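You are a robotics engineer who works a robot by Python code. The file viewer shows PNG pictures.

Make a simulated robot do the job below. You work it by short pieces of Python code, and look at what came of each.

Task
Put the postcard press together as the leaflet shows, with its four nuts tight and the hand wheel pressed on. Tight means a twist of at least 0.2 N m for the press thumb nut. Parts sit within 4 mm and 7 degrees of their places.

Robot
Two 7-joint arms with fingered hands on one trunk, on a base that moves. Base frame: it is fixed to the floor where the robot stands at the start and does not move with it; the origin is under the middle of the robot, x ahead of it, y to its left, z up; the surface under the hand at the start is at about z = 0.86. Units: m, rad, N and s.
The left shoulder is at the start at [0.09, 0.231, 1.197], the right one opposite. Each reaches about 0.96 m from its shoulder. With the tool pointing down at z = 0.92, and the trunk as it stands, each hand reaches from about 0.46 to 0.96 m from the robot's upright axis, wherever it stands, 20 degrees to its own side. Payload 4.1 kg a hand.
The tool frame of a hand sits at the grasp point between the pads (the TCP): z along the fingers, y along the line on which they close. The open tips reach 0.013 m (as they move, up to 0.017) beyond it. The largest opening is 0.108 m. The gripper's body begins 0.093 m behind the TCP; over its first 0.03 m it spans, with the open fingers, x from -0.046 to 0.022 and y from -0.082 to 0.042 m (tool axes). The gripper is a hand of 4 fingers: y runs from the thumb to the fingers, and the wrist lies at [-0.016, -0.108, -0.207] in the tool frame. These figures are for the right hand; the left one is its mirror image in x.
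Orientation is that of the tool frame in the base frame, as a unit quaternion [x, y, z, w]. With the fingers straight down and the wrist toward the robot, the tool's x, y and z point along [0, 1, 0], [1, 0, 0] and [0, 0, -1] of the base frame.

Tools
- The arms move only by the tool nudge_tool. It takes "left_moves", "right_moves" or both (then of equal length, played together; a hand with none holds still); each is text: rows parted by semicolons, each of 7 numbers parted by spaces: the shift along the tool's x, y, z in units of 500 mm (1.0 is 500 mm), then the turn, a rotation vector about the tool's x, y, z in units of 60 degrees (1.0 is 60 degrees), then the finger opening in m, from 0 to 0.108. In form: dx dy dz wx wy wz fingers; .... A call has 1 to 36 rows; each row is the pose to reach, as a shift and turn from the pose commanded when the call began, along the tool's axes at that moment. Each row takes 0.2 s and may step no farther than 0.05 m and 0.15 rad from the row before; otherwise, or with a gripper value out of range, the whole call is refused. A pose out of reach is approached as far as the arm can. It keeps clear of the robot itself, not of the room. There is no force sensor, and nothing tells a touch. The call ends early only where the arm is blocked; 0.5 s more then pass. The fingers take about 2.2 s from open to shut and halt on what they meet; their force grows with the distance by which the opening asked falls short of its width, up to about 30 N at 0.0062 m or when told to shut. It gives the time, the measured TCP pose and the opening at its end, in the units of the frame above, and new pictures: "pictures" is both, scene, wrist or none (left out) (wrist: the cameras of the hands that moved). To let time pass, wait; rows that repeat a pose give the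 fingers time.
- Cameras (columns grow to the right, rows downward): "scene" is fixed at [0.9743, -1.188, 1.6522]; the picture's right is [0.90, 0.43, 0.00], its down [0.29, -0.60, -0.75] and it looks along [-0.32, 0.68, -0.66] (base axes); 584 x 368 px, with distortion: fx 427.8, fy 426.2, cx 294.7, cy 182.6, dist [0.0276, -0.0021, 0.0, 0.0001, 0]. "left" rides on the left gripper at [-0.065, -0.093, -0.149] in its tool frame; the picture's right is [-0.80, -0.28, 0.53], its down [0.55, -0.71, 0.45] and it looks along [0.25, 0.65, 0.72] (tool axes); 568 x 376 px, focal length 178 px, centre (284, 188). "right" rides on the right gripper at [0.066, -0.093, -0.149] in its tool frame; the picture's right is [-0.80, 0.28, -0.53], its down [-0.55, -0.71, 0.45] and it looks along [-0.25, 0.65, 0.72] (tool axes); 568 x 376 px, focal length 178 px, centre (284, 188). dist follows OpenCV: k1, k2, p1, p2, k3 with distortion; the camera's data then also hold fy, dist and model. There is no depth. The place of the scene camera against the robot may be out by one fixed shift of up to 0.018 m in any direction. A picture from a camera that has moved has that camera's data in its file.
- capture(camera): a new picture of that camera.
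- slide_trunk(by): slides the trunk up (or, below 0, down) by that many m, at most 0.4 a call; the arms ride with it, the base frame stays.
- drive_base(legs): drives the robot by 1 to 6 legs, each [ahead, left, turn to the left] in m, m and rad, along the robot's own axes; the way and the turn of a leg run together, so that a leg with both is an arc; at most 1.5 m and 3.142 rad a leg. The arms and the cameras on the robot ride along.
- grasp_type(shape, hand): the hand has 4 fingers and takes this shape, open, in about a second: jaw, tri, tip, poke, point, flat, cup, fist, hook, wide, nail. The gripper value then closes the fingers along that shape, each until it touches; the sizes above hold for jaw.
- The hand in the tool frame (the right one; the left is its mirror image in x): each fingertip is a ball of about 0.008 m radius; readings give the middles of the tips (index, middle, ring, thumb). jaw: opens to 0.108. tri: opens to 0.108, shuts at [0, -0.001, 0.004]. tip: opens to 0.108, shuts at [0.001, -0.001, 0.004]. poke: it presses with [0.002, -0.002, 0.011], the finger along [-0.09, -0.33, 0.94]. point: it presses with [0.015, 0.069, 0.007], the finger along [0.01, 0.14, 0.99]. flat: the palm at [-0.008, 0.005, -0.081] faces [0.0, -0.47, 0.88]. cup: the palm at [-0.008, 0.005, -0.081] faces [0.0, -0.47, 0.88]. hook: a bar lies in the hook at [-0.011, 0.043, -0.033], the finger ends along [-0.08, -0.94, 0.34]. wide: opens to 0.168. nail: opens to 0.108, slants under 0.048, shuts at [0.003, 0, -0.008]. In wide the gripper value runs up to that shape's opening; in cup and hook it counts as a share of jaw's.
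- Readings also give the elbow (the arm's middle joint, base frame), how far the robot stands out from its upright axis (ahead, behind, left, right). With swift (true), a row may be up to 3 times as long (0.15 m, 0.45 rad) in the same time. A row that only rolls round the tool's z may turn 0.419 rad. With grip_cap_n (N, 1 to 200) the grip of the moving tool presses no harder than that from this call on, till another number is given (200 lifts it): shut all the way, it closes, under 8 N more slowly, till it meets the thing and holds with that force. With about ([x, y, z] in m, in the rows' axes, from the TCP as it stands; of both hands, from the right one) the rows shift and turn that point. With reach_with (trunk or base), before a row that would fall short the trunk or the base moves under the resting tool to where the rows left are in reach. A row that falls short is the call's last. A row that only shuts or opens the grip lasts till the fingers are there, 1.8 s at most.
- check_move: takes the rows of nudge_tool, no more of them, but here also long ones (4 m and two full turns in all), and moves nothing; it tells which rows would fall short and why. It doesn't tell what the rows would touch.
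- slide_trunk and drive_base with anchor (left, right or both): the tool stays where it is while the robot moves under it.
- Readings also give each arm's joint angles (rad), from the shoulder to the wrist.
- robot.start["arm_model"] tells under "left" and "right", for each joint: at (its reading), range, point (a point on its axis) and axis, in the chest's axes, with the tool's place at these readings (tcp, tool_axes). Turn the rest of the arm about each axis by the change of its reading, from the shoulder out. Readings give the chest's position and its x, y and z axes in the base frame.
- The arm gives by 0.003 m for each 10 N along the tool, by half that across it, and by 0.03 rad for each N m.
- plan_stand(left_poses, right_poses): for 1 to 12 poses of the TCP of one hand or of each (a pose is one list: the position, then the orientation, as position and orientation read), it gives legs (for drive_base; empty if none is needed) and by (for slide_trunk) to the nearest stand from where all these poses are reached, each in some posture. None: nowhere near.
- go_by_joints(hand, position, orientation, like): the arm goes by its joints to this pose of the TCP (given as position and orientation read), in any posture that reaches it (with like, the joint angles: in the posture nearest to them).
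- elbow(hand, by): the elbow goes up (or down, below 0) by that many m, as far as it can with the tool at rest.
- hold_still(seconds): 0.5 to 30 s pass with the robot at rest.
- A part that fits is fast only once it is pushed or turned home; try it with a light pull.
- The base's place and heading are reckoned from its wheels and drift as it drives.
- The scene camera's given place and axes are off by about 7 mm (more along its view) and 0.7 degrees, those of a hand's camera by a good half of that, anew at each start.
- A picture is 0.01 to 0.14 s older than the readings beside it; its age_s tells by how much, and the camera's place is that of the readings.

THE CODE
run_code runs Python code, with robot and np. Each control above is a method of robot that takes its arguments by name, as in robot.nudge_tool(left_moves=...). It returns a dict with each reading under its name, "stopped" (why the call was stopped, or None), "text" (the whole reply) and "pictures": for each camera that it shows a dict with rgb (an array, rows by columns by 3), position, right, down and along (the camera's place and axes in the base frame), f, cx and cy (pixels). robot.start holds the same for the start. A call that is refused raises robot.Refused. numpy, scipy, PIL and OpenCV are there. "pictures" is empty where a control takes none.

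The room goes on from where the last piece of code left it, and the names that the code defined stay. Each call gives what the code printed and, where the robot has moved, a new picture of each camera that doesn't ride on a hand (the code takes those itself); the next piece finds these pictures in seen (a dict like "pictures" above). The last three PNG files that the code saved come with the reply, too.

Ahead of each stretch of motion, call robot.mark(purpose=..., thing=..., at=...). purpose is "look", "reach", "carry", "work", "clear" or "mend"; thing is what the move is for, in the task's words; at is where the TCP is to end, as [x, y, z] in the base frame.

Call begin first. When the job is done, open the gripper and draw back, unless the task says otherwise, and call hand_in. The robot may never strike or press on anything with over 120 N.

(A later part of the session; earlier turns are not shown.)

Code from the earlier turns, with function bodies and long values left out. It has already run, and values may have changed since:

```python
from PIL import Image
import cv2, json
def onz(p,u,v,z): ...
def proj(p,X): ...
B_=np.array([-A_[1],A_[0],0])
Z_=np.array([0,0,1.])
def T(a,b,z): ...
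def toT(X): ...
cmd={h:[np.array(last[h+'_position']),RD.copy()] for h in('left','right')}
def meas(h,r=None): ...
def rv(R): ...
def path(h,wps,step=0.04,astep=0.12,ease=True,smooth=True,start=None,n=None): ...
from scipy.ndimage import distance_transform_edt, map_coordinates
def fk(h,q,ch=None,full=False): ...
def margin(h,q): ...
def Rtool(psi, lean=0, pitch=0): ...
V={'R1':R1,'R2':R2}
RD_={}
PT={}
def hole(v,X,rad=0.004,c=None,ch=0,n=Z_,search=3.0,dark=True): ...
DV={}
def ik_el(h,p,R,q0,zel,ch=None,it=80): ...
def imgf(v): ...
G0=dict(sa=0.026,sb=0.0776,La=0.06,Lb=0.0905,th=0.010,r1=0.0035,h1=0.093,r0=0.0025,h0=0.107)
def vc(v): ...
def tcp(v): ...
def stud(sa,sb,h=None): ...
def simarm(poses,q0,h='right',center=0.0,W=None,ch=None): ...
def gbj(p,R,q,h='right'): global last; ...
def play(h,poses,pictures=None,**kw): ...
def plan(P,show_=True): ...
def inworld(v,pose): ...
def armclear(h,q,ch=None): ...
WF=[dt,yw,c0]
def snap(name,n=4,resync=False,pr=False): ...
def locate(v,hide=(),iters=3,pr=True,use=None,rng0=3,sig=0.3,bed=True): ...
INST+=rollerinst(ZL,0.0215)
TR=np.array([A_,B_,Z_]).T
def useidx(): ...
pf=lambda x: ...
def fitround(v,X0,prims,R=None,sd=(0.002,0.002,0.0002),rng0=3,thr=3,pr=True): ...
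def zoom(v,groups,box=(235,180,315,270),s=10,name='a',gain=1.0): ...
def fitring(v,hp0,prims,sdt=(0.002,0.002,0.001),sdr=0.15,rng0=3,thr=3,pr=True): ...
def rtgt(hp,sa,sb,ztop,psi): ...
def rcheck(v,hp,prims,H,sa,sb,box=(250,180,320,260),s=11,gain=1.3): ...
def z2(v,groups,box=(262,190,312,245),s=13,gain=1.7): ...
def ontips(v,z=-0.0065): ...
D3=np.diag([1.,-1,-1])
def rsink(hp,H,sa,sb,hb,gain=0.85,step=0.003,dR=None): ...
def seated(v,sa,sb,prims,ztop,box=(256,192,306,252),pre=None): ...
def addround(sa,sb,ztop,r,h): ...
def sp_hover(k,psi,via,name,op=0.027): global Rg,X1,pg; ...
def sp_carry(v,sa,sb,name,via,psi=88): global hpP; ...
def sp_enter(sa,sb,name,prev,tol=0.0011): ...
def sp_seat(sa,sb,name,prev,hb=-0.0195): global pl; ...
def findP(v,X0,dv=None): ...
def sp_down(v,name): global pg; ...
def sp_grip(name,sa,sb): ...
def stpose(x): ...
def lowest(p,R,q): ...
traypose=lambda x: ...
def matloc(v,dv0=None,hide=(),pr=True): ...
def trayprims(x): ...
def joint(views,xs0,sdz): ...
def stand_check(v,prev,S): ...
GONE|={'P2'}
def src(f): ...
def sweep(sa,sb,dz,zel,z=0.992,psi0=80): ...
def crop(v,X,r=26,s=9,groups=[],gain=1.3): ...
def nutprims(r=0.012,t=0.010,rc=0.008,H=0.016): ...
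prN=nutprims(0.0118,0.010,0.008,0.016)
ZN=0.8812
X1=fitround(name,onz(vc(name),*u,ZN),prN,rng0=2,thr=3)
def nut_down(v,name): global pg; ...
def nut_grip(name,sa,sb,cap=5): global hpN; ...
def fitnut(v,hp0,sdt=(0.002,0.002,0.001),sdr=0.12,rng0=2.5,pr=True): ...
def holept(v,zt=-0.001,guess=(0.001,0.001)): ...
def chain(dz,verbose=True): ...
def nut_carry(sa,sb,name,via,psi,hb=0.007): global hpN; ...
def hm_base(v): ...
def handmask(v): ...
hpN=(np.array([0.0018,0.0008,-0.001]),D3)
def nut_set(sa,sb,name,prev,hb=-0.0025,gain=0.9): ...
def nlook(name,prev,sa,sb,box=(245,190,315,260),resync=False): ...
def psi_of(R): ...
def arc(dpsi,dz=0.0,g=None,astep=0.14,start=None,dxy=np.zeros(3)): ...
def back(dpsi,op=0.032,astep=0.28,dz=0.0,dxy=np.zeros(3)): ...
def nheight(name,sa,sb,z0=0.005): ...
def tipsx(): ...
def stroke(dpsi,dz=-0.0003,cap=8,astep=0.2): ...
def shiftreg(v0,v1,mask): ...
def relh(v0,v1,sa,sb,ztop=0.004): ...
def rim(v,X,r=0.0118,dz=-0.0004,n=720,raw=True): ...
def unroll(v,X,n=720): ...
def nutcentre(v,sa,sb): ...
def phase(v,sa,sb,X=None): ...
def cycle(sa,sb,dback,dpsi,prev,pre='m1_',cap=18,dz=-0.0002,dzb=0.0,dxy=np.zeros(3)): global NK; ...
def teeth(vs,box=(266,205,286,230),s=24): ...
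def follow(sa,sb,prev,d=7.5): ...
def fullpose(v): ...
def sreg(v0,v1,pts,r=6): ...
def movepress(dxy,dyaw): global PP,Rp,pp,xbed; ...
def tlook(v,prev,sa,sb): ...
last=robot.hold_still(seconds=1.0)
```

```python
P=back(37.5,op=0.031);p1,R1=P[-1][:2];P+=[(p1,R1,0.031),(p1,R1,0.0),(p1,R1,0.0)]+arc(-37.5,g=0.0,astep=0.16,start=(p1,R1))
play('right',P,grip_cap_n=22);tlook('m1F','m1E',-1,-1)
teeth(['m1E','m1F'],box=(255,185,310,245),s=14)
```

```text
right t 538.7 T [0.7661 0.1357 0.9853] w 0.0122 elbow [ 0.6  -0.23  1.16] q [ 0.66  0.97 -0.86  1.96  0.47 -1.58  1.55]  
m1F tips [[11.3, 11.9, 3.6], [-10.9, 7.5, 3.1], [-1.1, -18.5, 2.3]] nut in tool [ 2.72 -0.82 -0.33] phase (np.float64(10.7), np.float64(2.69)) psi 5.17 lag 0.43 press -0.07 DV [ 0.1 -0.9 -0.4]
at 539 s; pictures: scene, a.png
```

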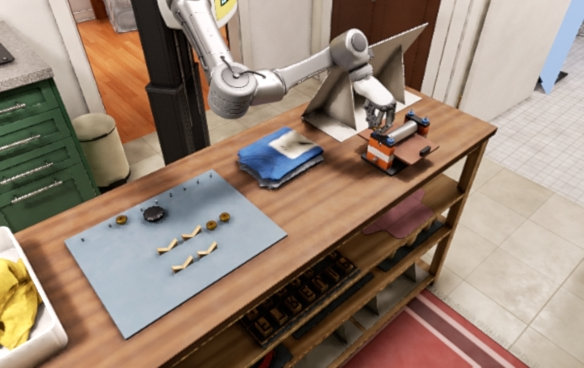

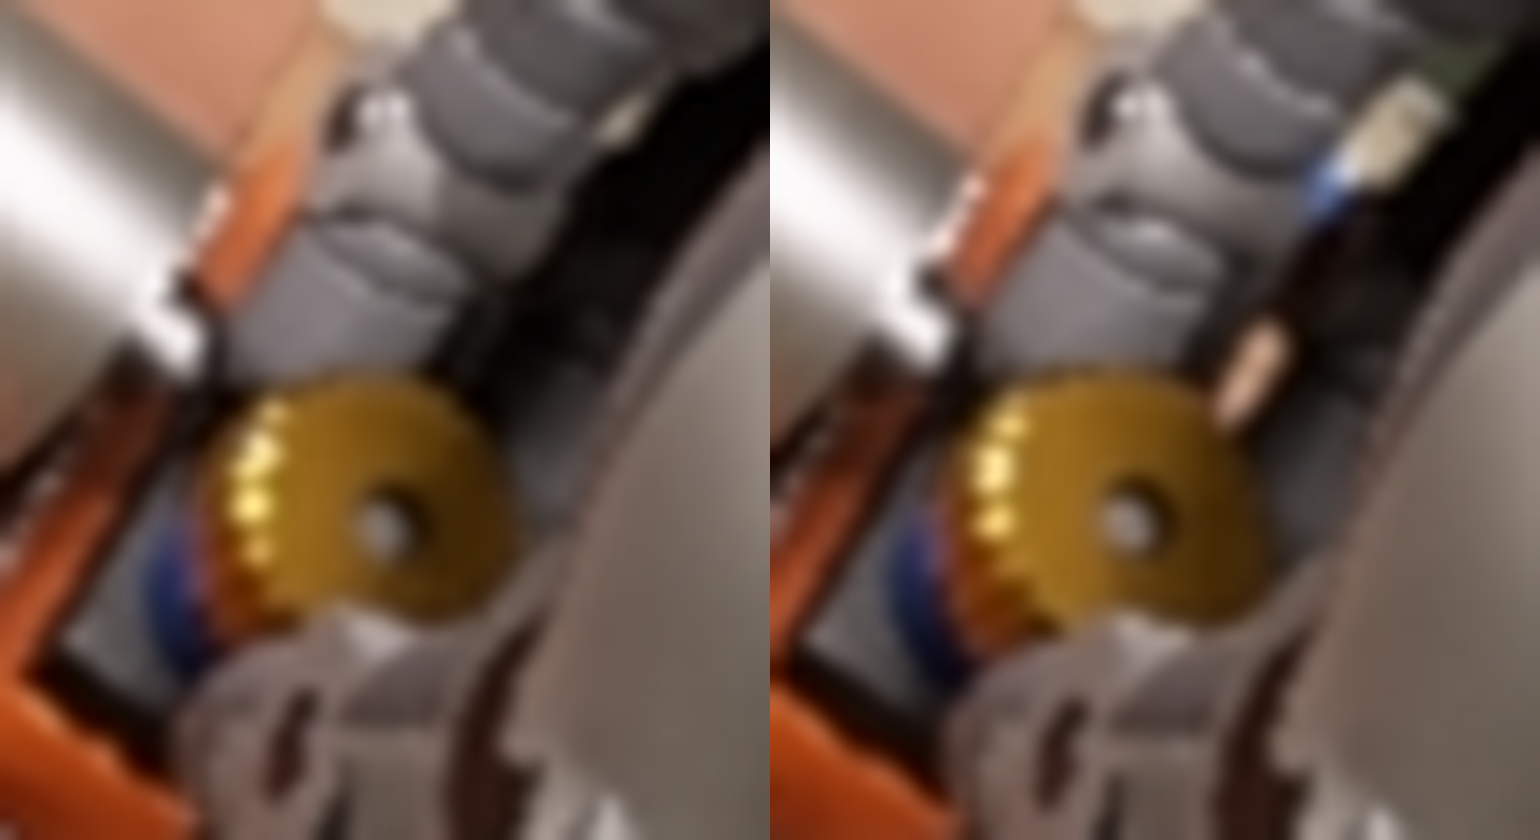

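```python
seq=['m1f','m1_1e','m1_2e','m1m','m1_3','m1_4','m1_5t','m1_6t','m1_7t','m1_8t','m1_9t','m1_10t','m1_11t','m1O','m1C','m1D','m1E','m1F']
ims=[]
for k in seq:
    X=nutcentre(k,-1,-1);u=proj(vc(k),X);g=np.arange(-6,6.01,0.05);xx,yy=np.meshgrid(u[0]+g,u[1]+g)
    im=np.stack([map_coordinates(V[k]['rgb'][...,c].astype(float),[yy,xx],order=3) for c in range(3)],-1)
    ring=(np.hypot(xx-u[0],yy-u[1])>4.2)&(np.hypot(xx-u[0],yy-u[1])<5.5);base=im[ring].mean(0)
    inner=np.hypot(xx-u[0],yy-u[1])<4;blue=np.clip(im[...,2]-base[2],0,None)*inner
    cen=np.array([(blue*(xx-u[0])).sum(),(blue*(yy-u[1])).sum()])/blue.sum()
    print(k,round(blue.sum()*0.0025),cen.round(2),round(blue.max()),round(blue.sum()*0.0025/blue.max(),1))
    ims.append(np.clip(im,0,255).astype(np.uint8))
Image.fromarray(np.vstack([np.hstack(ims[i:i+6]) for i in (0,6,12)])).save('a.png')
```

```text
m1f 288 [-2.47  0.57] 45 6.5
m1_1e 133 [-2.75 -0.08] 22 6.0
m1_2e 619 [-0.18 -1.13] 56 11.0
m1m 515 [-2.09  0.97] 76 6.8
m1_3 584 [-1.87  0.91] 83 7.0
m1_4 587 [-2.11  0.66] 73 8.0
m1_5t 779 [-1.92  0.78] 94 8.3
m1_6t 848 [-1.87  0.71] 99 8.6
m1_7t 796 [-1.84  0.53] 79 10.1
m1_8t 899 [-1.75  0.6 ] 92 9.8
m1_9t 1049 [-1.34  0.64] 86 12.2
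m1_10t 1085 [-1.46  0.57] 98 11.1
m1_11t 1146 [-1.21  0.56] 97 11.9
m1O 625 [-1.5   0.51] 58 10.7
m1C 543 [-1.41  0.85] 46 11.8
m1D 1123 [-1.14  0.7 ] 101 11.1
m1E 1009 [-1.16  0.84] 87 11.6
m1F 1123 [-1.04  0.77] 95 11.8
at 539 s; pictures: a.png
```

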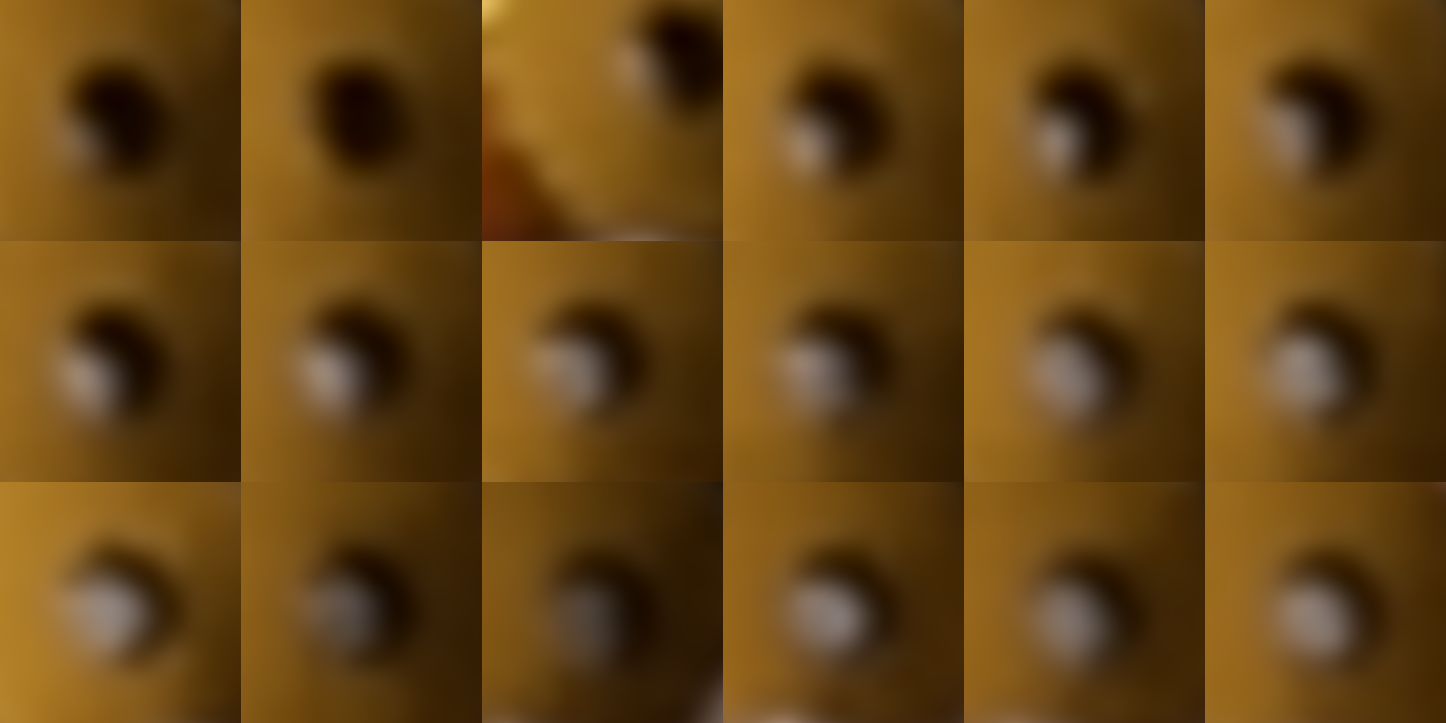

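```python
P=back(52.5,op=0.031,dxy=0.001*cmd['right'][1][:,0]);p1,R1=P[-1][:2];P+=[(p1,R1,0.031),(p1,R1,0.0),(p1,R1,0.0)]+arc(-52.5,g=0.0,astep=0.16,start=(p1,R1))
play('right',P,grip_cap_n=22);tlook('m1G','m1F',-1,-1)
teeth(['m1F','m1G'],box=(255,185,310,245),s=14)
```

```text
right t 544.2 T [0.7655 0.1411 0.9847] w 0.0146 elbow [ 0.6  -0.22  1.16] q [ 0.66  0.96 -0.86  1.96  0.46 -1.58  1.55]  
m1G tips [[9.6, 9.5, 4.2], [-7.9, 13.1, 3.9], [-0.9, -20.8, 3.3]] nut in tool [-1.42 -1.53 -0.76] phase (np.float64(6.2), np.float64(2.75)) psi 5.33 lag 0.6 press -0.02 DV [ 0.4 -1.1 -0.9]
at 544 s; pictures: scene, a.png
```

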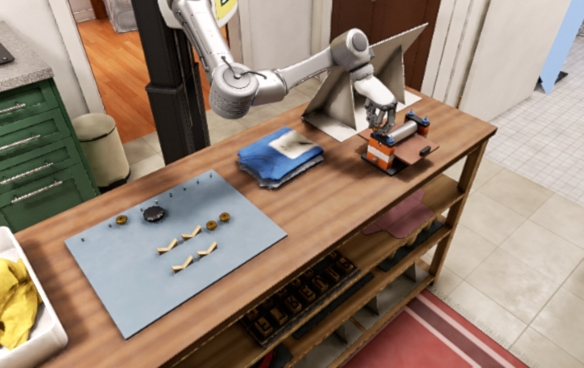

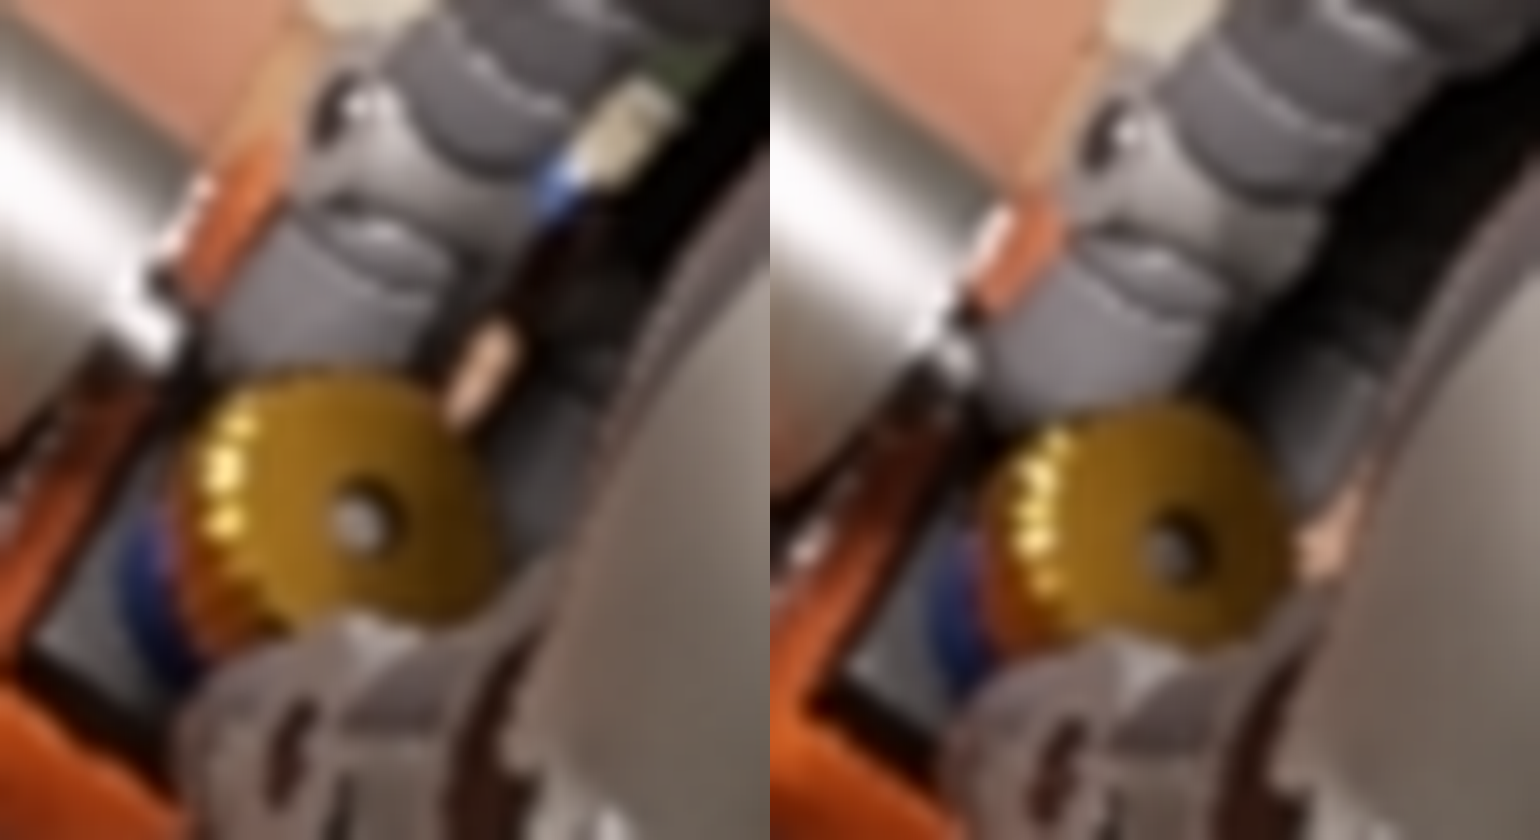

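```python
v2=follow(-1,-1,'m1G');print(psi_of(tcp(v2)[1])-psi_of(cmd['right'][1]),fullpose(v2));teeth(['m1G',v2],box=(262,200,302,242),s=20)
```

```text
right t 545.3 T [0.7658 0.1417 0.985 ] w 0.0146 elbow [ 0.6  -0.21  1.16] q [ 0.68  0.92 -0.87  1.94  0.45 -1.68  1.65]  
   m1Gt tips [[9.6, 9.5, 4.2], [-9.9, 12.7, 4.6], [-0.7, -18.7, 1.4]] shift px [ 0.81 -0.09] phase 6.2 -> 5.3 amp 2.75 1.84 change -0.9 nut [0.03 0.05 2.58]
0.533324431175553 (array([ 0.2 ,  0.  , -0.14]), np.float64(0.26))
at 545 s; pictures: scene, a.png
```

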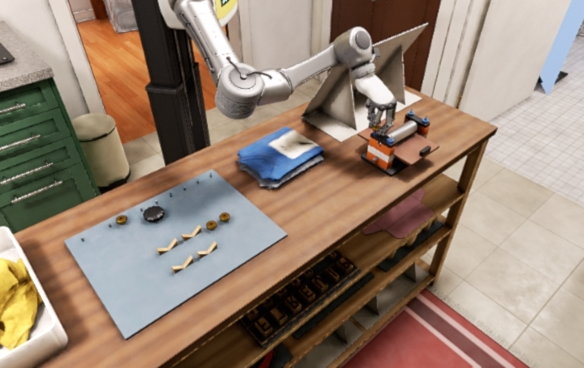

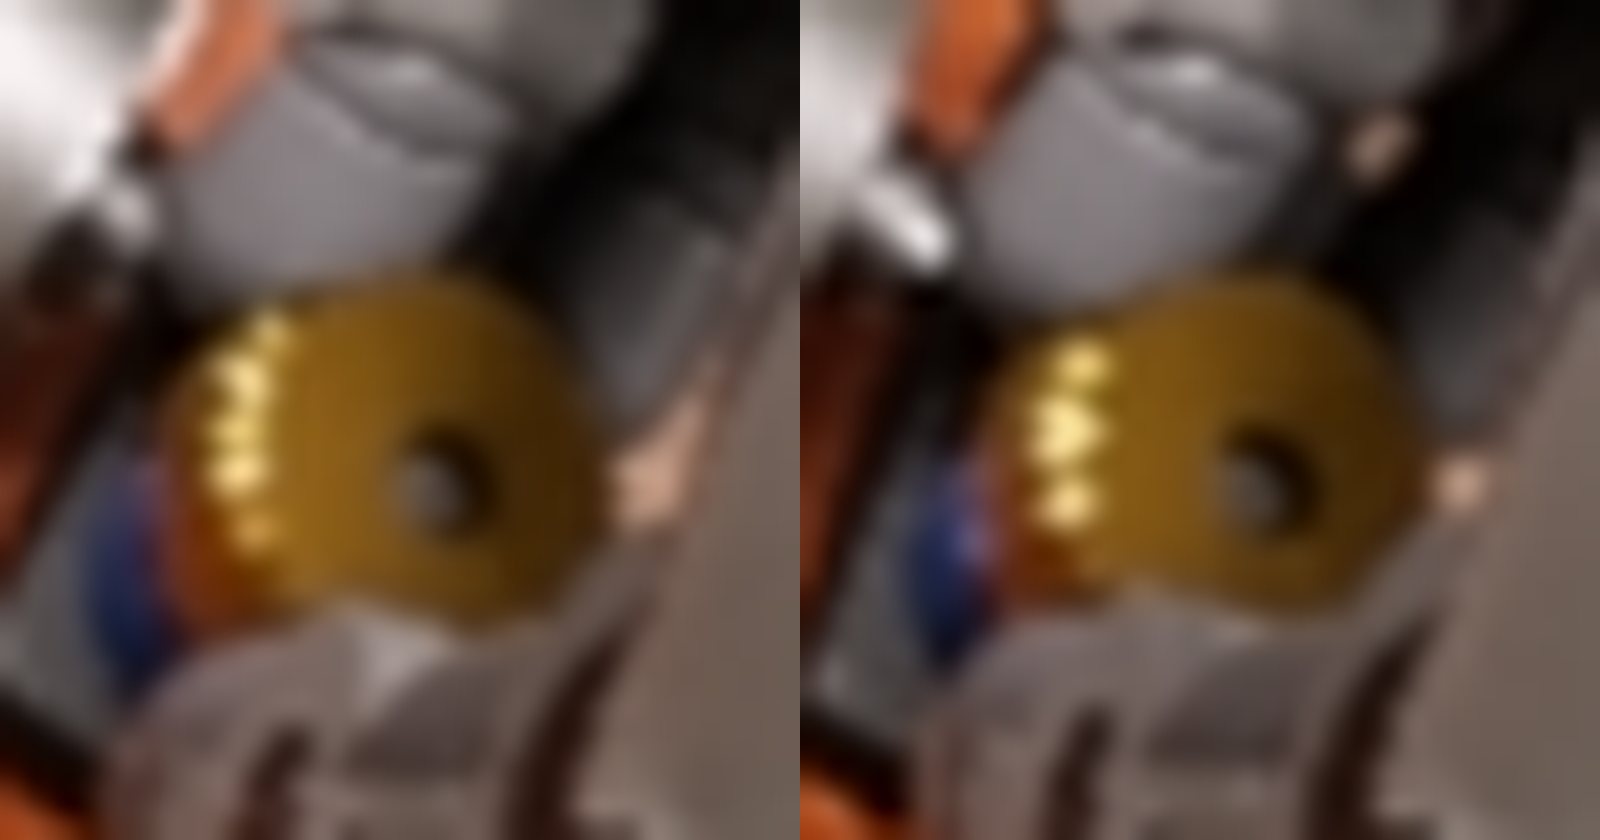

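```python
p0,R0_=cmd['right'];plan(arc(-7.5))
play('right',[(p0,R0_,0.0)]*3,grip_cap_n=4);tlook('m1H','m1Gt',-1,-1)
v2=follow(-1,-1,'m1H');print(psi_of(tcp(v2)[1])-psi_of(cmd['right'][1]),fullpose(v2));teeth(['m1Gt','m1H',v2],box=(262,200,302,242),s=15)
```

```text
rows 3 err 0.0 end q [ 0.69  0.88 -0.86  1.89  0.46 -1.76  1.74] min margin [1.83 1.28 1.7  0.6  2.4  0.25 1.26] j6 -1.76 -1.69 j2max 0.91 elbow end [ 0.6  -0.19  1.15] min elbow z 1.148 leaf 0.033
right t 546.5 T [0.765  0.1424 0.985 ] w 0.0165 elbow [ 0.6  -0.21  1.16] q [ 0.68  0.92 -0.87  1.94  0.45 -1.68  1.66]  
m1H tips [[9.3, 11.5, 3.7], [-9.0, 13.7, 4.6], [-0.1, -20.8, 3.3]] nut in tool [-2.01 -0.91  0.12] phase (np.float64(7.5), np.float64(1.12)) psi -2.35 lag 0.41 press 0.19 DV [ 0.4 -1.1  0.3]
right t 547.6 T [0.7673 0.1411 0.9847] w 0.0177 elbow [ 0.6  -0.19  1.15] q [ 0.69  0.88 -0.85  1.91  0.45 -1.78  1.74]  
   m1Ht tips [[9.4, 13.5, 4.2], [-9.0, 13.7, 4.6], [-1.4, -22.5, 2.7]] shift px [-0.71 -0.15] phase 7.5 -> 7.7 amp 1.12 3.92 change 0.2 nut [0.08 0.11 2.1 ]
0.37615425823592297 (array([-0.02,  0.01,  0.07]), np.float64(-0.0))
at 548 s; pictures: scene, a.png
```

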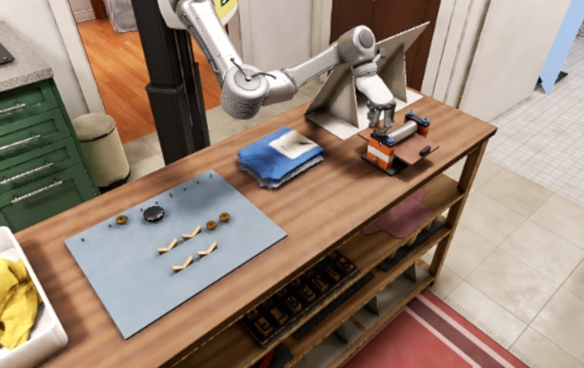

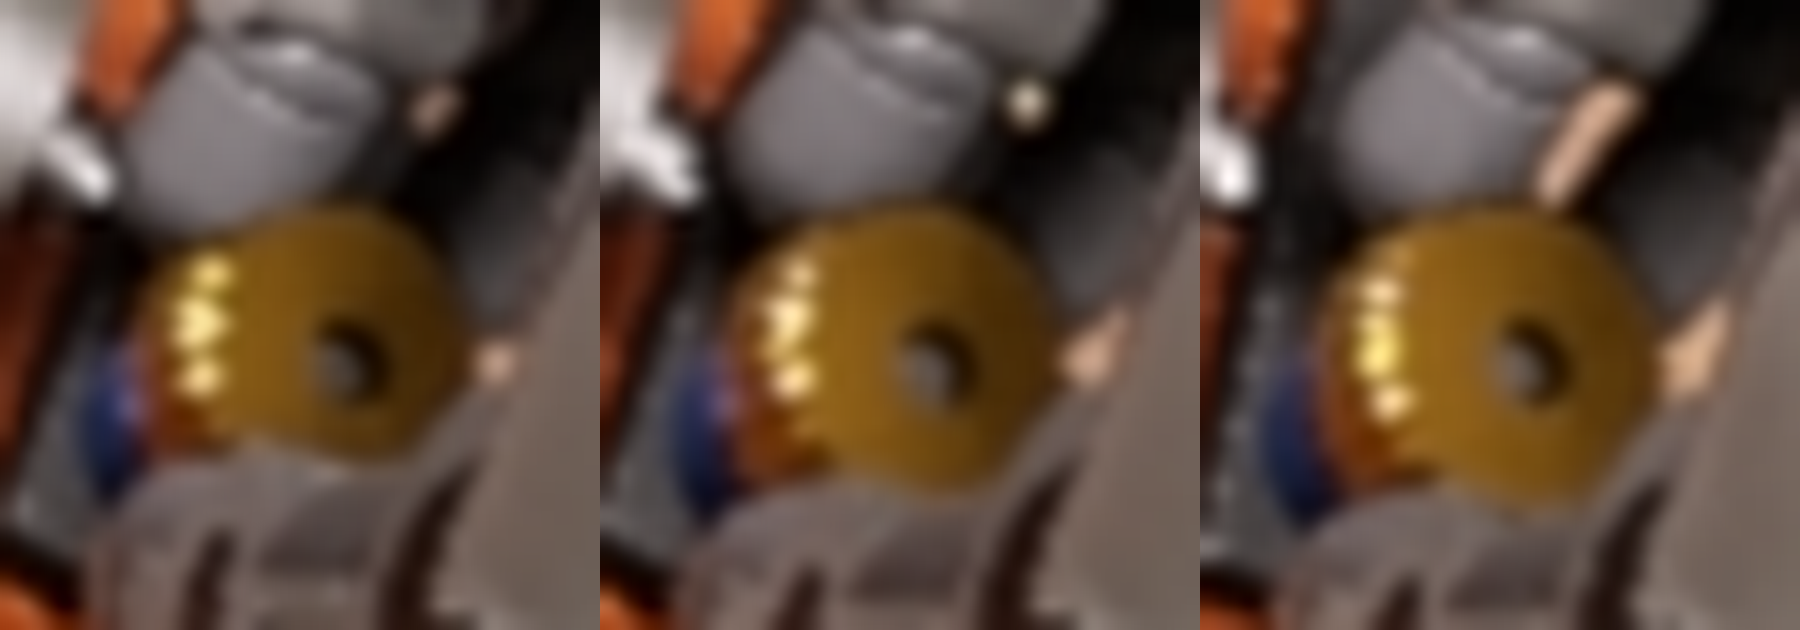

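```python
P=back(52.5,op=0.031);p1,R1=P[-1][:2];P+=[(p1,R1,0.031),(p1,R1,0.0),(p1,R1,0.0)]+arc(-37.5,g=0.0,astep=0.2,start=(p1,R1))
play('right',P,grip_cap_n=29);tlook('m1I','m1G',-1,-1)
teeth(['m1G','m1I'],box=(255,185,310,245),s=14)
```

```text
right t 552.7 T [0.7671 0.1389 0.984 ] w 0.0115 elbow [ 0.6  -0.22  1.16] q [ 0.65  0.96 -0.86  1.96  0.46 -1.58  1.55]  
m1I tips [[12.0, 10.9, 3.9], [-9.8, 9.5, 3.2], [-1.4, -19.7, 1.8]] nut in tool [ 1.42 -1.54 -0.61] phase (np.float64(1.9), np.float64(2.65)) psi 5.17 lag 0.44 press -0.25 DV [ 0.4 -2.  -1.4]
at 553 s; pictures: scene, a.png
```

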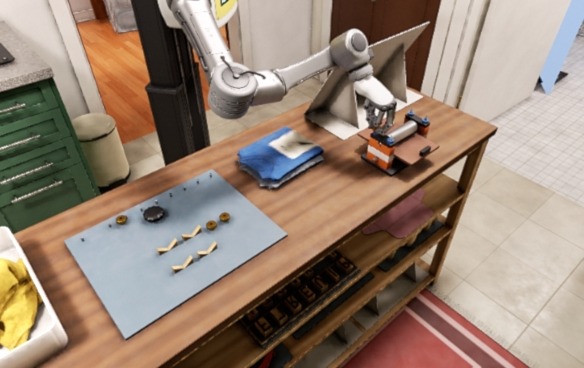

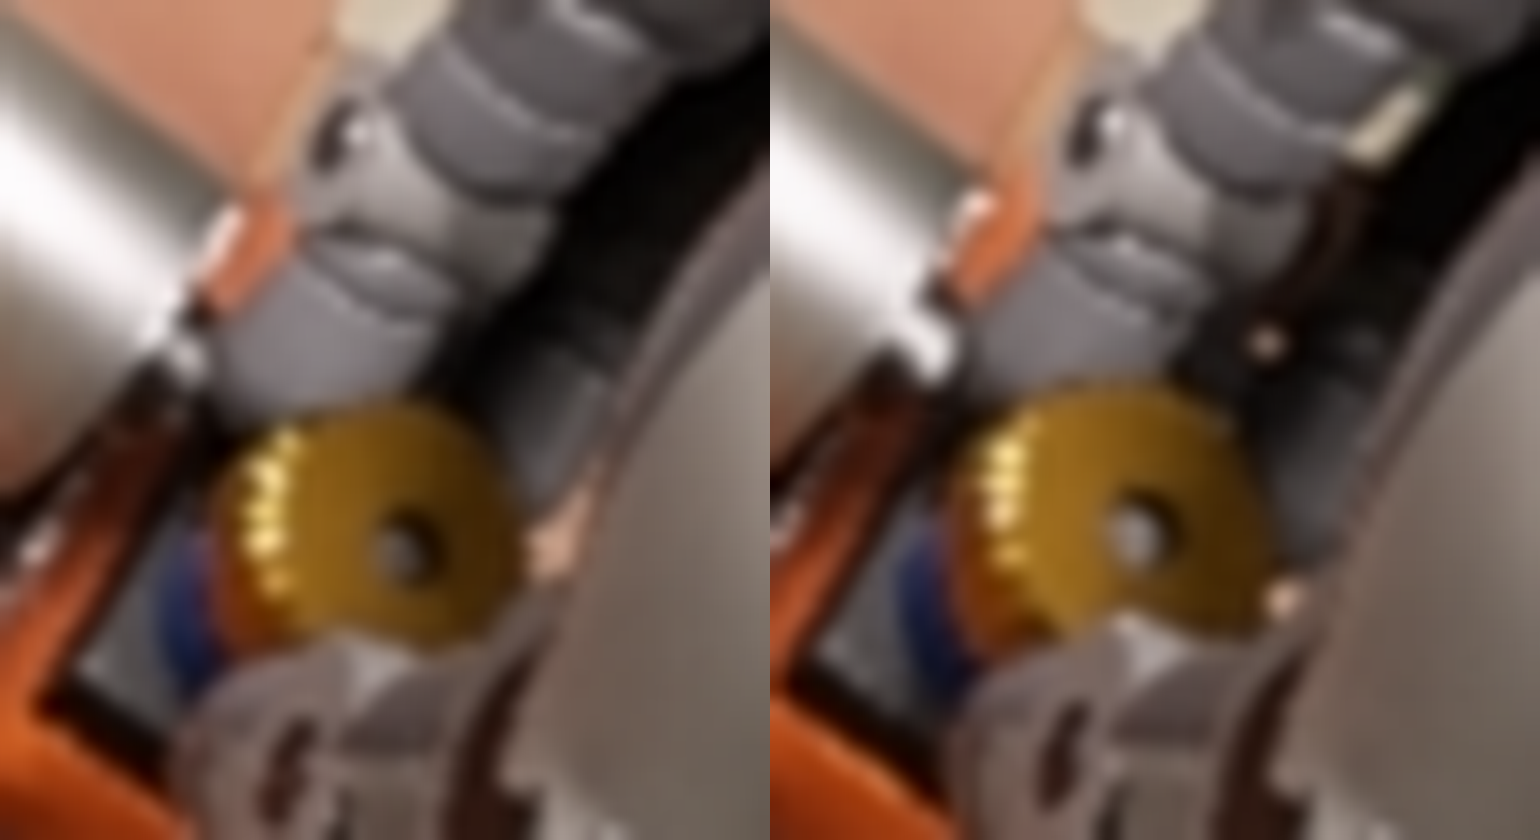

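```python
movepress([-0.0003,0.0],-0.2)
NT=0.0022
def addnut(sa,sb): INST.append(('cyl',[sa*G0['sa'],sb*G0['sb'],G0['h0']+NT-0.005],2,0.012,0.005,(1,)))
print(INST[-3:],G0,useidx())
def simchain(segs,q=None,cur=None,ch=None):
    q=np.array(last['right_joint angles']) if q is None else q;cur=cmd['right'] if cur is None else cur
    for tag,w in segs:
        P=path('right',w,start=cur);Q=simarm(P,q,ch=ch);q=Q[-1];cur=P[-1][:2]
        err=max(np.linalg.norm(fk('right',a,ch)[0]-p[0])+0.3*np.linalg.norm(rv(fk('right',a,ch)[1].T@p[1])) for a,p in zip(Q,P));m=np.min([margin('right',a) for a in Q],0)
        print('  ',tag,len(P),'err',round(err,4),'minmargin',m.min().round(2),'j%d'%(m.argmin()+1),'leaf',round(min(armclear('right',a,ch) for a in Q),3),'q',q.round(2),'j2max',Q[:,1].max().round(2),'elb',toT(fk('right',q,ch,True)[2][3]).round(2),'dq',np.abs(np.diff(Q,axis=0)).max().round(2))
    return q,cur
p0,R0_=cmd['right']
for psn in (0,20,40):
    print(psn);X=np.r_[PT['N1'][:2],0.88];s=stud(1,-1)+0.004*Z_
    simchain([('N1',[(p0+0.035*Z_,),(T(0.78,0.0,1.02),Rtool(15)),(T(0.74,-0.22,0.97),Rtool(psn)),(X+0.04*Z_,Rtool(psn)),(X,)]),('carry',[(X+0.04*Z_,),(T(0.77,-0.15,1.0),Rtool(70)),(s+0.045*Z_-0.05*B_,Rtool(150)),(s+0.02*Z_,Rtool(155)),(s,)]),('turn',[(s,Rtool(70)),(s,Rtool(-15))]),('back',[(s,Rtool(70)),(s,Rtool(155))])])
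```

```text
[('cyl', [np.float64(0.026032824896916194), np.float64(0.07808474038907283), 0.09219999999999999], 2, 0.009, 0.004, (1,)), ('cyl', [np.float64(0.026032824896916194), np.float64(-0.07808474038907283), 0.09219999999999999], 2, 0.009, 0.004, (1,)), ('cyl', [np.float64(-0.026032824896916194), np.float64(0.07808474038907283), 0.09219999999999999], 2, 0.009, 0.004, (1,))] {'sa': np.float64(0.026032824896916194), 'sb': np.float64(0.07808474038907283), 'La': np.float64(0.058808208297228194), 'Lb': np.float64(0.09103271699888396), 'th': np.float64(0.010226308522795104), 'r1': np.float64(0.003563443918101952), 'h1': np.float64(0.09297914025247016), 'r0': np.float64(0.0018960541026534694), 'h0': np.float64(0.10921179370255857)} [0, 1, 2, 3, 4, 5, 6, 7, 8, 9, 10, 17, 18, 19, 23, 24]
0
   N1 17 err 0.0 minmargin 0.06 j1 leaf 0.05 q [-0.89  1.5  -0.16  1.92 -0.06 -0.53  1.97] j2max 1.85 elb [ 0.4  -0.5   1.32] dq 0.42
   carry 27 err 0.0 minmargin 0.03 j1 leaf 0.154 q [ 1.16  0.71 -1.15  0.25 -1.12  1.77  0.83] j2max 1.83 elb [ 0.63 -0.04  1.24] dq 0.33
   turn 27 err 0.4565 minmargin 0.0 j5 leaf 0.02 q [ 0.46  0.06  0.41  1.97 -2.86  1.64  3.  ] j2max 1.23 elb [ 0.42 -0.03  0.99] dq 0.27
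   back 27 err 0.4388 minmargin 0.0 j5 leaf 0.029 q [ 1.07  0.6   0.06  0.28 -2.31  1.94  0.82] j2max 0.6 elb [ 0.62 -0.04  1.23] dq 0.14
20
   N1 17 err 0.0 minmargin 0.05 j1 leaf 0.05 q [-0.93  1.43 -0.07  1.82 -0.08 -0.21  1.64] j2max 1.84 elb [ 0.38 -0.51  1.31] dq 0.44
   carry 24 err 0.0 minmargin 0.04 j1 leaf 0.155 q [ 1.16  0.71 -1.17  0.25 -1.11  1.77  0.83] j2max 1.83 elb [ 0.63 -0.04  1.24] dq 0.44
   turn 27 err 0.4544 minmargin 0.0 j5 leaf 0.018 q [ 0.46  0.07  0.41  1.96 -2.86  1.64  3.  ] j2max 1.23 elb [ 0.42 -0.03  0.99] dq 0.27
   back 27 err 0.4373 minmargin 0.0 j5 leaf 0.029 q [ 1.07  0.6   0.06  0.28 -2.31  1.94  0.82] j2max 0.6 elb [ 0.62 -0.04  1.23] dq 0.14
40
   N1 17 err 0.0 minmargin 0.07 j1 leaf 0.05 q [-0.9   1.46 -0.1   1.71 -0.02  0.1   1.34] j2max 1.83 elb [ 0.39 -0.5   1.32] dq 0.36
   carry 22 err 0.0 minmargin 0.07 j1 leaf 0.155 q [ 1.16  0.71 -1.18  0.25 -1.1   1.77  0.83] j2max 1.83 elb [ 0.63 -0.04  1.24] dq 0.52
   turn 27 err 0.4535 minmargin 0.0 j5 leaf 0.017 q [ 0.46  0.07  0.4   1.96 -2.86  1.64  3.  ] j2max 1.23 elb [ 0.43 -0.04  0.99] dq 0.28
   back 27 err 0.4367 minmargin 0.0 j5 leaf 0.029 q [ 1.07  0.6   0.06  0.28 -2.31  1.94  0.82] j2max 0.6 elb [ 0.62 -0.04  1.23] dq 0.14
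at 553 s; pictures: none, as the robot has not moved
```

```python
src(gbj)
def jsim(q0,q1,n=20):
    Q=np.linspace(q0,q1,n);Ps=np.array([toT(fk('right',q)[0]) for q in Q]);print('  tcp',Ps[::4].round(3).tolist(),'leaf',round(min(armclear('right',q) for q in Q),3),'tilt',max(np.degrees(np.arccos(-fk('right',q)[1][2,2])) for q in Q).round(1))
p0,R0_=cmd['right'];X=np.r_[PT['N1'][:2],0.88];s=stud(1,-1)+0.004*Z_
q1,cur=simchain([('lift',[(p0+0.03*Z_,),(p0+0.055*Z_-0.03*B_,Rtool(15))])])
for zel in (1.08,1.13):
  for psn in (10,30):
    qh,e=ik_el('right',X+0.07*Z_,Rtool(psn),[-0.7,0.85,0.5,2.0,0.85,-0.9,0.3],zel+0.03);print(zel,psn,qh.round(2),e);jsim(q1,qh)
    simchain([('N1',[(X,)]),('carry',[(X+0.04*Z_,),(T(0.77,-0.15,1.0),Rtool(70)),(s+0.045*Z_-0.05*B_,Rtool(150)),(s+0.02*Z_,Rtool(155)),(s,)]),('turn',[(s,Rtool(70)),(s,Rtool(-15))]),('back',[(s,Rtool(70)),(s,Rtool(155))])],q=qh,cur=(X+0.07*Z_,Rtool(psn)))
```

```text
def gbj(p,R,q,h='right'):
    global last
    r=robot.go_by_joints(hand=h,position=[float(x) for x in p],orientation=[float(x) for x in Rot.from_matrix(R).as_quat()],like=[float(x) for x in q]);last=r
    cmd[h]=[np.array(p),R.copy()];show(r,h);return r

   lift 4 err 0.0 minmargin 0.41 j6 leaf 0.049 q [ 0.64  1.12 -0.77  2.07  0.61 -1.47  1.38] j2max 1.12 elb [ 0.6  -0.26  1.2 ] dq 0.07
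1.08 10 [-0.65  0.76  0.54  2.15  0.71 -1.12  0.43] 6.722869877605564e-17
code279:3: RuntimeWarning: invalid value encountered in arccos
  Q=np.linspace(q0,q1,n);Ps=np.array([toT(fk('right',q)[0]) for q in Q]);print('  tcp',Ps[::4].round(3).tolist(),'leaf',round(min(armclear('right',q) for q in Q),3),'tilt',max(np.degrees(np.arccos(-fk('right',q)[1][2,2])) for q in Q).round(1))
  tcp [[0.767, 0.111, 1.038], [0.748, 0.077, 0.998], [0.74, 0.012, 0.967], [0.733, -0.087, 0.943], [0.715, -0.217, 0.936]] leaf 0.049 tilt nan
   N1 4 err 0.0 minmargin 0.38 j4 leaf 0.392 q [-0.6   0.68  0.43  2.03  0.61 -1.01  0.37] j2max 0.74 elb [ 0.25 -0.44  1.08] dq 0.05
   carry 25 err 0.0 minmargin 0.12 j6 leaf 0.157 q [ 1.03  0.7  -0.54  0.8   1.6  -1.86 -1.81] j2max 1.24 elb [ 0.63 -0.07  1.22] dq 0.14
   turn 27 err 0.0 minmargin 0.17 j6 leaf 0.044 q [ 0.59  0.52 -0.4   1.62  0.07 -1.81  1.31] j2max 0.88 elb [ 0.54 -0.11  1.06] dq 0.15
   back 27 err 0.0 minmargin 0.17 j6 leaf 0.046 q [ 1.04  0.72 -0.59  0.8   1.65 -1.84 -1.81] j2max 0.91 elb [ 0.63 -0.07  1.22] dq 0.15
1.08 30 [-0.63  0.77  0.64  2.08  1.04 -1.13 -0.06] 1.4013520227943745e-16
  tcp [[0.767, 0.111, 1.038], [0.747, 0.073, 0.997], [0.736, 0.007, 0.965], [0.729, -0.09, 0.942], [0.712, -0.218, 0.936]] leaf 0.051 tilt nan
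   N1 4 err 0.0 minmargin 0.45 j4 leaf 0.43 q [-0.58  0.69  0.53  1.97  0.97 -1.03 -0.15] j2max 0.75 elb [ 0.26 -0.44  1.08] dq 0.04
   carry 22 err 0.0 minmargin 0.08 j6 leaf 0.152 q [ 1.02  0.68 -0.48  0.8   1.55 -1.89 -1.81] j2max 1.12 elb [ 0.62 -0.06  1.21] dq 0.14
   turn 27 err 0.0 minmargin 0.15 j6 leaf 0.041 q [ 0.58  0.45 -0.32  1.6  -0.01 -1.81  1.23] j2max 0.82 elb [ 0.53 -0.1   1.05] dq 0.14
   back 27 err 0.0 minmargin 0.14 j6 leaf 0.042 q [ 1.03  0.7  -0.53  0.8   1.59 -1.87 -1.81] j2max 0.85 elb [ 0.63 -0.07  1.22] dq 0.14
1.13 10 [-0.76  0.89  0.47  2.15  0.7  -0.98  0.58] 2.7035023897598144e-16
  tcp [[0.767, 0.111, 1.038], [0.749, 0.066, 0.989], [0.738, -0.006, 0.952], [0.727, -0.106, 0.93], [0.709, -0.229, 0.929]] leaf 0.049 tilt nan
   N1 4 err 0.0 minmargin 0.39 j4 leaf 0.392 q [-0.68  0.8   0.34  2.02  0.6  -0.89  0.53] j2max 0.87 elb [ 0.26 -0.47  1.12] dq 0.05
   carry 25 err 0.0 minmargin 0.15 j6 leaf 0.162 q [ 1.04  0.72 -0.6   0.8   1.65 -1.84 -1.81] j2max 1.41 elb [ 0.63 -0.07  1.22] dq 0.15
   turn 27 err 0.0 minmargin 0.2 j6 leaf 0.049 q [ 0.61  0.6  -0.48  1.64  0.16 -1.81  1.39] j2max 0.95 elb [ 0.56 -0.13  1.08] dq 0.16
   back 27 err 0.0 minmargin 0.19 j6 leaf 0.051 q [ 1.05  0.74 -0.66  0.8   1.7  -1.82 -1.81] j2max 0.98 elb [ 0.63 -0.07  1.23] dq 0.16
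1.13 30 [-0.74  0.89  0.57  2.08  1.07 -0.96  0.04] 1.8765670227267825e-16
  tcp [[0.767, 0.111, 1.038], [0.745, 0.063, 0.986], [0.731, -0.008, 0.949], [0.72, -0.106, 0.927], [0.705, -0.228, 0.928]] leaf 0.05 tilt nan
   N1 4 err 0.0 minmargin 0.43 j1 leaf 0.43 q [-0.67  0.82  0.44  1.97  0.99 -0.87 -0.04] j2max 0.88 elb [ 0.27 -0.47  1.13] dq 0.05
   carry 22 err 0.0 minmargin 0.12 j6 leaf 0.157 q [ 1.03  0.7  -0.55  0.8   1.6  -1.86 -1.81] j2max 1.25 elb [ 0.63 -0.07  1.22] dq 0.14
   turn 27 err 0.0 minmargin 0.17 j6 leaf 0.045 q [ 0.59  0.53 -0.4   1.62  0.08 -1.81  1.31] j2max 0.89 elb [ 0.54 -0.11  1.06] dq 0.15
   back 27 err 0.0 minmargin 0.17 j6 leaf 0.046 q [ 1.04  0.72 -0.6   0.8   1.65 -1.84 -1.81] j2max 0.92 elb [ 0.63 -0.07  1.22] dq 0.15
at 553 s; pictures: none, as the robot has not moved
```

```python
addnut(-1,-1)
def nut_leave(op=0.033,psi=None,d=None):
    p0,R0_=cmd['right'];pe=p0+0.055*Z_-0.03*B_ if d is None else p0+d
    robot.mark(purpose='clear',thing='press thumb nut',at=pe.tolist())
    P=[(p0,R0_,op)]+path('right',[(p0+0.03*Z_,R0_,op),(pe,R0_ if psi is None else Rtool(psi),op)]);plan(P);play('right',P,grip_cap_n=5)
def nut_look(name):
    global X1
    snap(name);DV[name]=T(0.001,-0.001,0);p,R=tcp(name)
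    u,s=hole(name,X1,0.0028,c=vc(name),search=8);X1=fitround(name,onz(vc(name),*u,ZN),prN,rng0=2,thr=3);print(toT(X1),'in tool',R.T@(X1-p)*1000,last['right_fingertips']);z2(name,[(prN,(X1,TR),(0,255,255))],box=(240,180,320,255),s=10,gain=1.2)
nut_leave(psi=15)
Rg=Rtool(15);X1=np.r_[PT['N1'][:2],ZN];GT=np.array([0.0008,-0.0005,-0.0012]);pg=X1-Rg@GT
robot.mark(purpose='reach',thing='press thumb nut',at=pg.tolist())
qh,e=ik_el('right',pg+0.10*Z_,Rg,[-0.7,0.85,0.5,2.0,0.85,-0.9,0.3],1.16);print(qh.round(2));jsim(np.array(last['right_joint angles']),qh)
gbj(pg+0.10*Z_,Rg,qh)
cmd['right'][0]=meas('right',last)[0];print(toT(cmd['right'][0]),WF)
P=path('right',[(pg+0.026*Z_,Rg,0.033)]);plan(P);play('right',P);nut_look('n1h')
```

```text
rows 5 err 0.0 end q [ 0.64  1.12 -0.77  2.07  0.61 -1.47  1.38] min margin [1.79 1.36 1.71 0.45 2.26 0.41 1.46] j6 -1.59 -1.47 j2max 1.12 elbow end [ 0.6  -0.26  1.2 ] min elbow z 1.161 leaf 0.041
right t 555.1 T [0.7659 0.1115 1.0396] w 0.0335 elbow [ 0.6  -0.26  1.2 ] q [ 0.65  1.13 -0.78  2.09  0.6  -1.49  1.39]  
[-0.76  0.89  0.59  2.18  0.85 -1.05  0.43]
  tcp [[0.762, 0.112, 1.041], [0.744, 0.067, 0.997], [0.733, -0.005, 0.966], [0.725, -0.105, 0.949], [0.709, -0.229, 0.955]] leaf 0.048 tilt 12.2
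right t 558.2 T [ 0.6878 -0.3309  0.9814] w 0.0335 elbow [ 0.27 -0.5   1.16] q [-0.76  0.89  0.58  2.19  0.84 -1.04  0.44]  
[ 0.6878 -0.3309  0.9814] [array([ 0.    ,  0.0023, -0.    ]), np.float64(0.003647751112412959), array([ 0.044 , -0.0193,  0.    ])]
rows 4 err 0.0 end q [-0.68  0.81  0.43  2.06  0.73 -0.94  0.38] min margin [0.41 1.21 2.02 0.36 2.04 0.98 2.58] j6 -1.02 -0.94 j2max 0.88 elbow end [ 0.26 -0.47  1.12] min elbow z 1.123 leaf 0.402
right t 559.4 T [ 0.6874 -0.3313  0.9053] w 0.0335 elbow [ 0.26 -0.47  1.12] q [-0.69  0.8   0.44  2.08  0.72 -0.95  0.38]  
 moved mm [-0.31  0.35 -0.  ] 77 0.17
[ 0.6885 -0.3285  0.8812] in tool [-0.6325 -1.3866 22.5036] [[0.0086, 0.0244, 0.0055], [-0.0091, 0.0235, 0.0038], [-0.0269, -0.0082, -0.059], [-0.0023, -0.0249, 0.0035]]
at 559 s; pictures: scene, a.png
```

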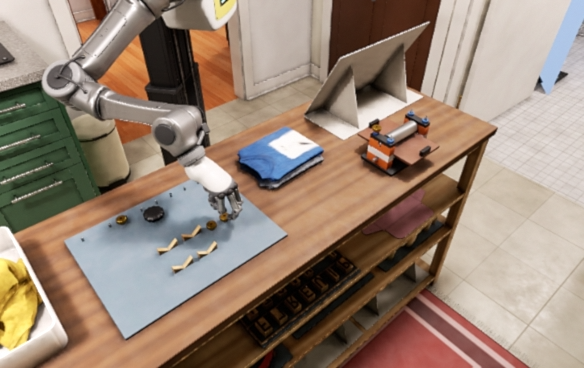

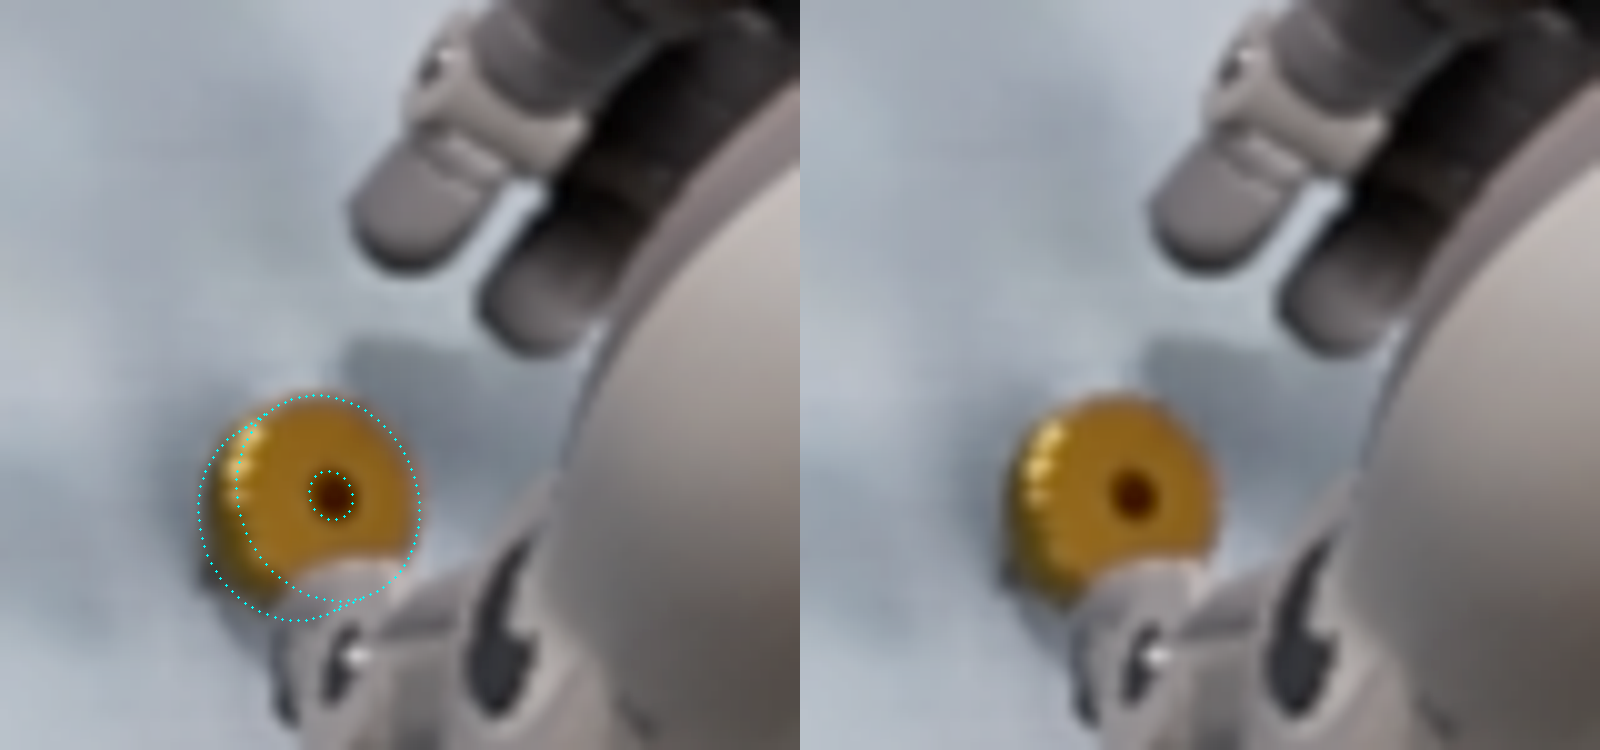

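```python
def nut_grip(name,sa,sb,cap=5):
    global hpN
    p1,R0_=cmd['right']
    play('right',[(p1,R0_,0.0)],grip_cap_n=cap);print(last['right_fingertips']);snap(name+'b');DV[name+'b']=DV[name+'a'].copy()
    robot.mark(purpose='carry',thing='press thumb nut',at=(stud(sa,sb)+0.005*Z_).tolist())
    play('right',[(p1+z*Z_,R0_,0.0) for z in (0.006,0.015,0.026)]);print(last['right_fingertips']);snap(name+'c');DV[name+'c']=DV[name+'a'].copy()
    ims=[]
    for v in (name+'b',name+'c'):
        hp=fitnut(v,(np.array([0.001,0.0005,-0.001]),D3));print(holept(v)[0]*1000)
        ims.append(zoom(v,[(prN,inworld(v,hp),(0,255,255))],gain=1.2,name=None,s=14,box=(258,192,308,245)))
    hpN=(0.5*(hp[0]+holept(v)[0]),D3)
    Image.fromarray(np.hstack(ims)).save('a.png')
nut_down('n1h','n1a')
p,R=tcp('n1a');d=R.T@(X1-p)-GT
if np.linalg.norm(d[:2])<0.0025 and abs(d[2])<0.0018: nut_grip('n1',1,-1);GONE.add('N1')
```

```text
right t 560.8 T [ 0.6884 -0.333   0.8811] w 0.0335 elbow [ 0.26 -0.47  1.11] q [-0.67  0.78  0.4   2.02  0.7  -0.91  0.35]  
 moved mm [ 1.5  -0.69  0.01] 83 0.3
[ 0.6914 -0.3296  0.8795] in tool [ 0.7254 -1.2752 -1.7426] [[0.0086, 0.0239, 0.0032], [-0.0091, 0.0235, 0.0038], [-0.0269, -0.0082, -0.059], [-0.0023, -0.0249, 0.0035]]
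right t 562.3 T [ 0.6885 -0.333   0.8815] w 0.0182 elbow [ 0.26 -0.47  1.11] q [-0.67  0.78  0.4   2.02  0.7  -0.91  0.35]  
[[0.0102, 0.0157, 0.0046], [-0.0084, 0.015, 0.0044], [-0.0265, -0.0077, -0.0639], [-0.0002, -0.0185, 0.0029]]
right t 563.5 T [ 0.6865 -0.3319  0.9042] w 0.017 elbow [ 0.26 -0.48  1.12] q [-0.7   0.8   0.44  2.07  0.73 -0.94  0.38]  
[[0.0102, 0.0157, 0.0046], [-0.0084, 0.015, 0.0044], [-0.0274, -0.0057, -0.0689], [-0.0002, -0.0185, 0.0029]]
 in hand mm [ 2.13  1.03 -1.16] up [ 0.149 -0.027 -0.988] sd [ 0.4  0.6  0.9 44.6 37.1] 89 0.22
[ 1.2018  1.4965 -1.    ]
 in hand mm [ 0.88  0.95 -0.99] up [ 0.018 -0.004 -1.   ] sd [ 0.3  0.6  0.9 39.4 36.9] 92 0.21
[ 1.611   1.2838 -1.    ]
at 563 s; pictures: scene, a.png
```

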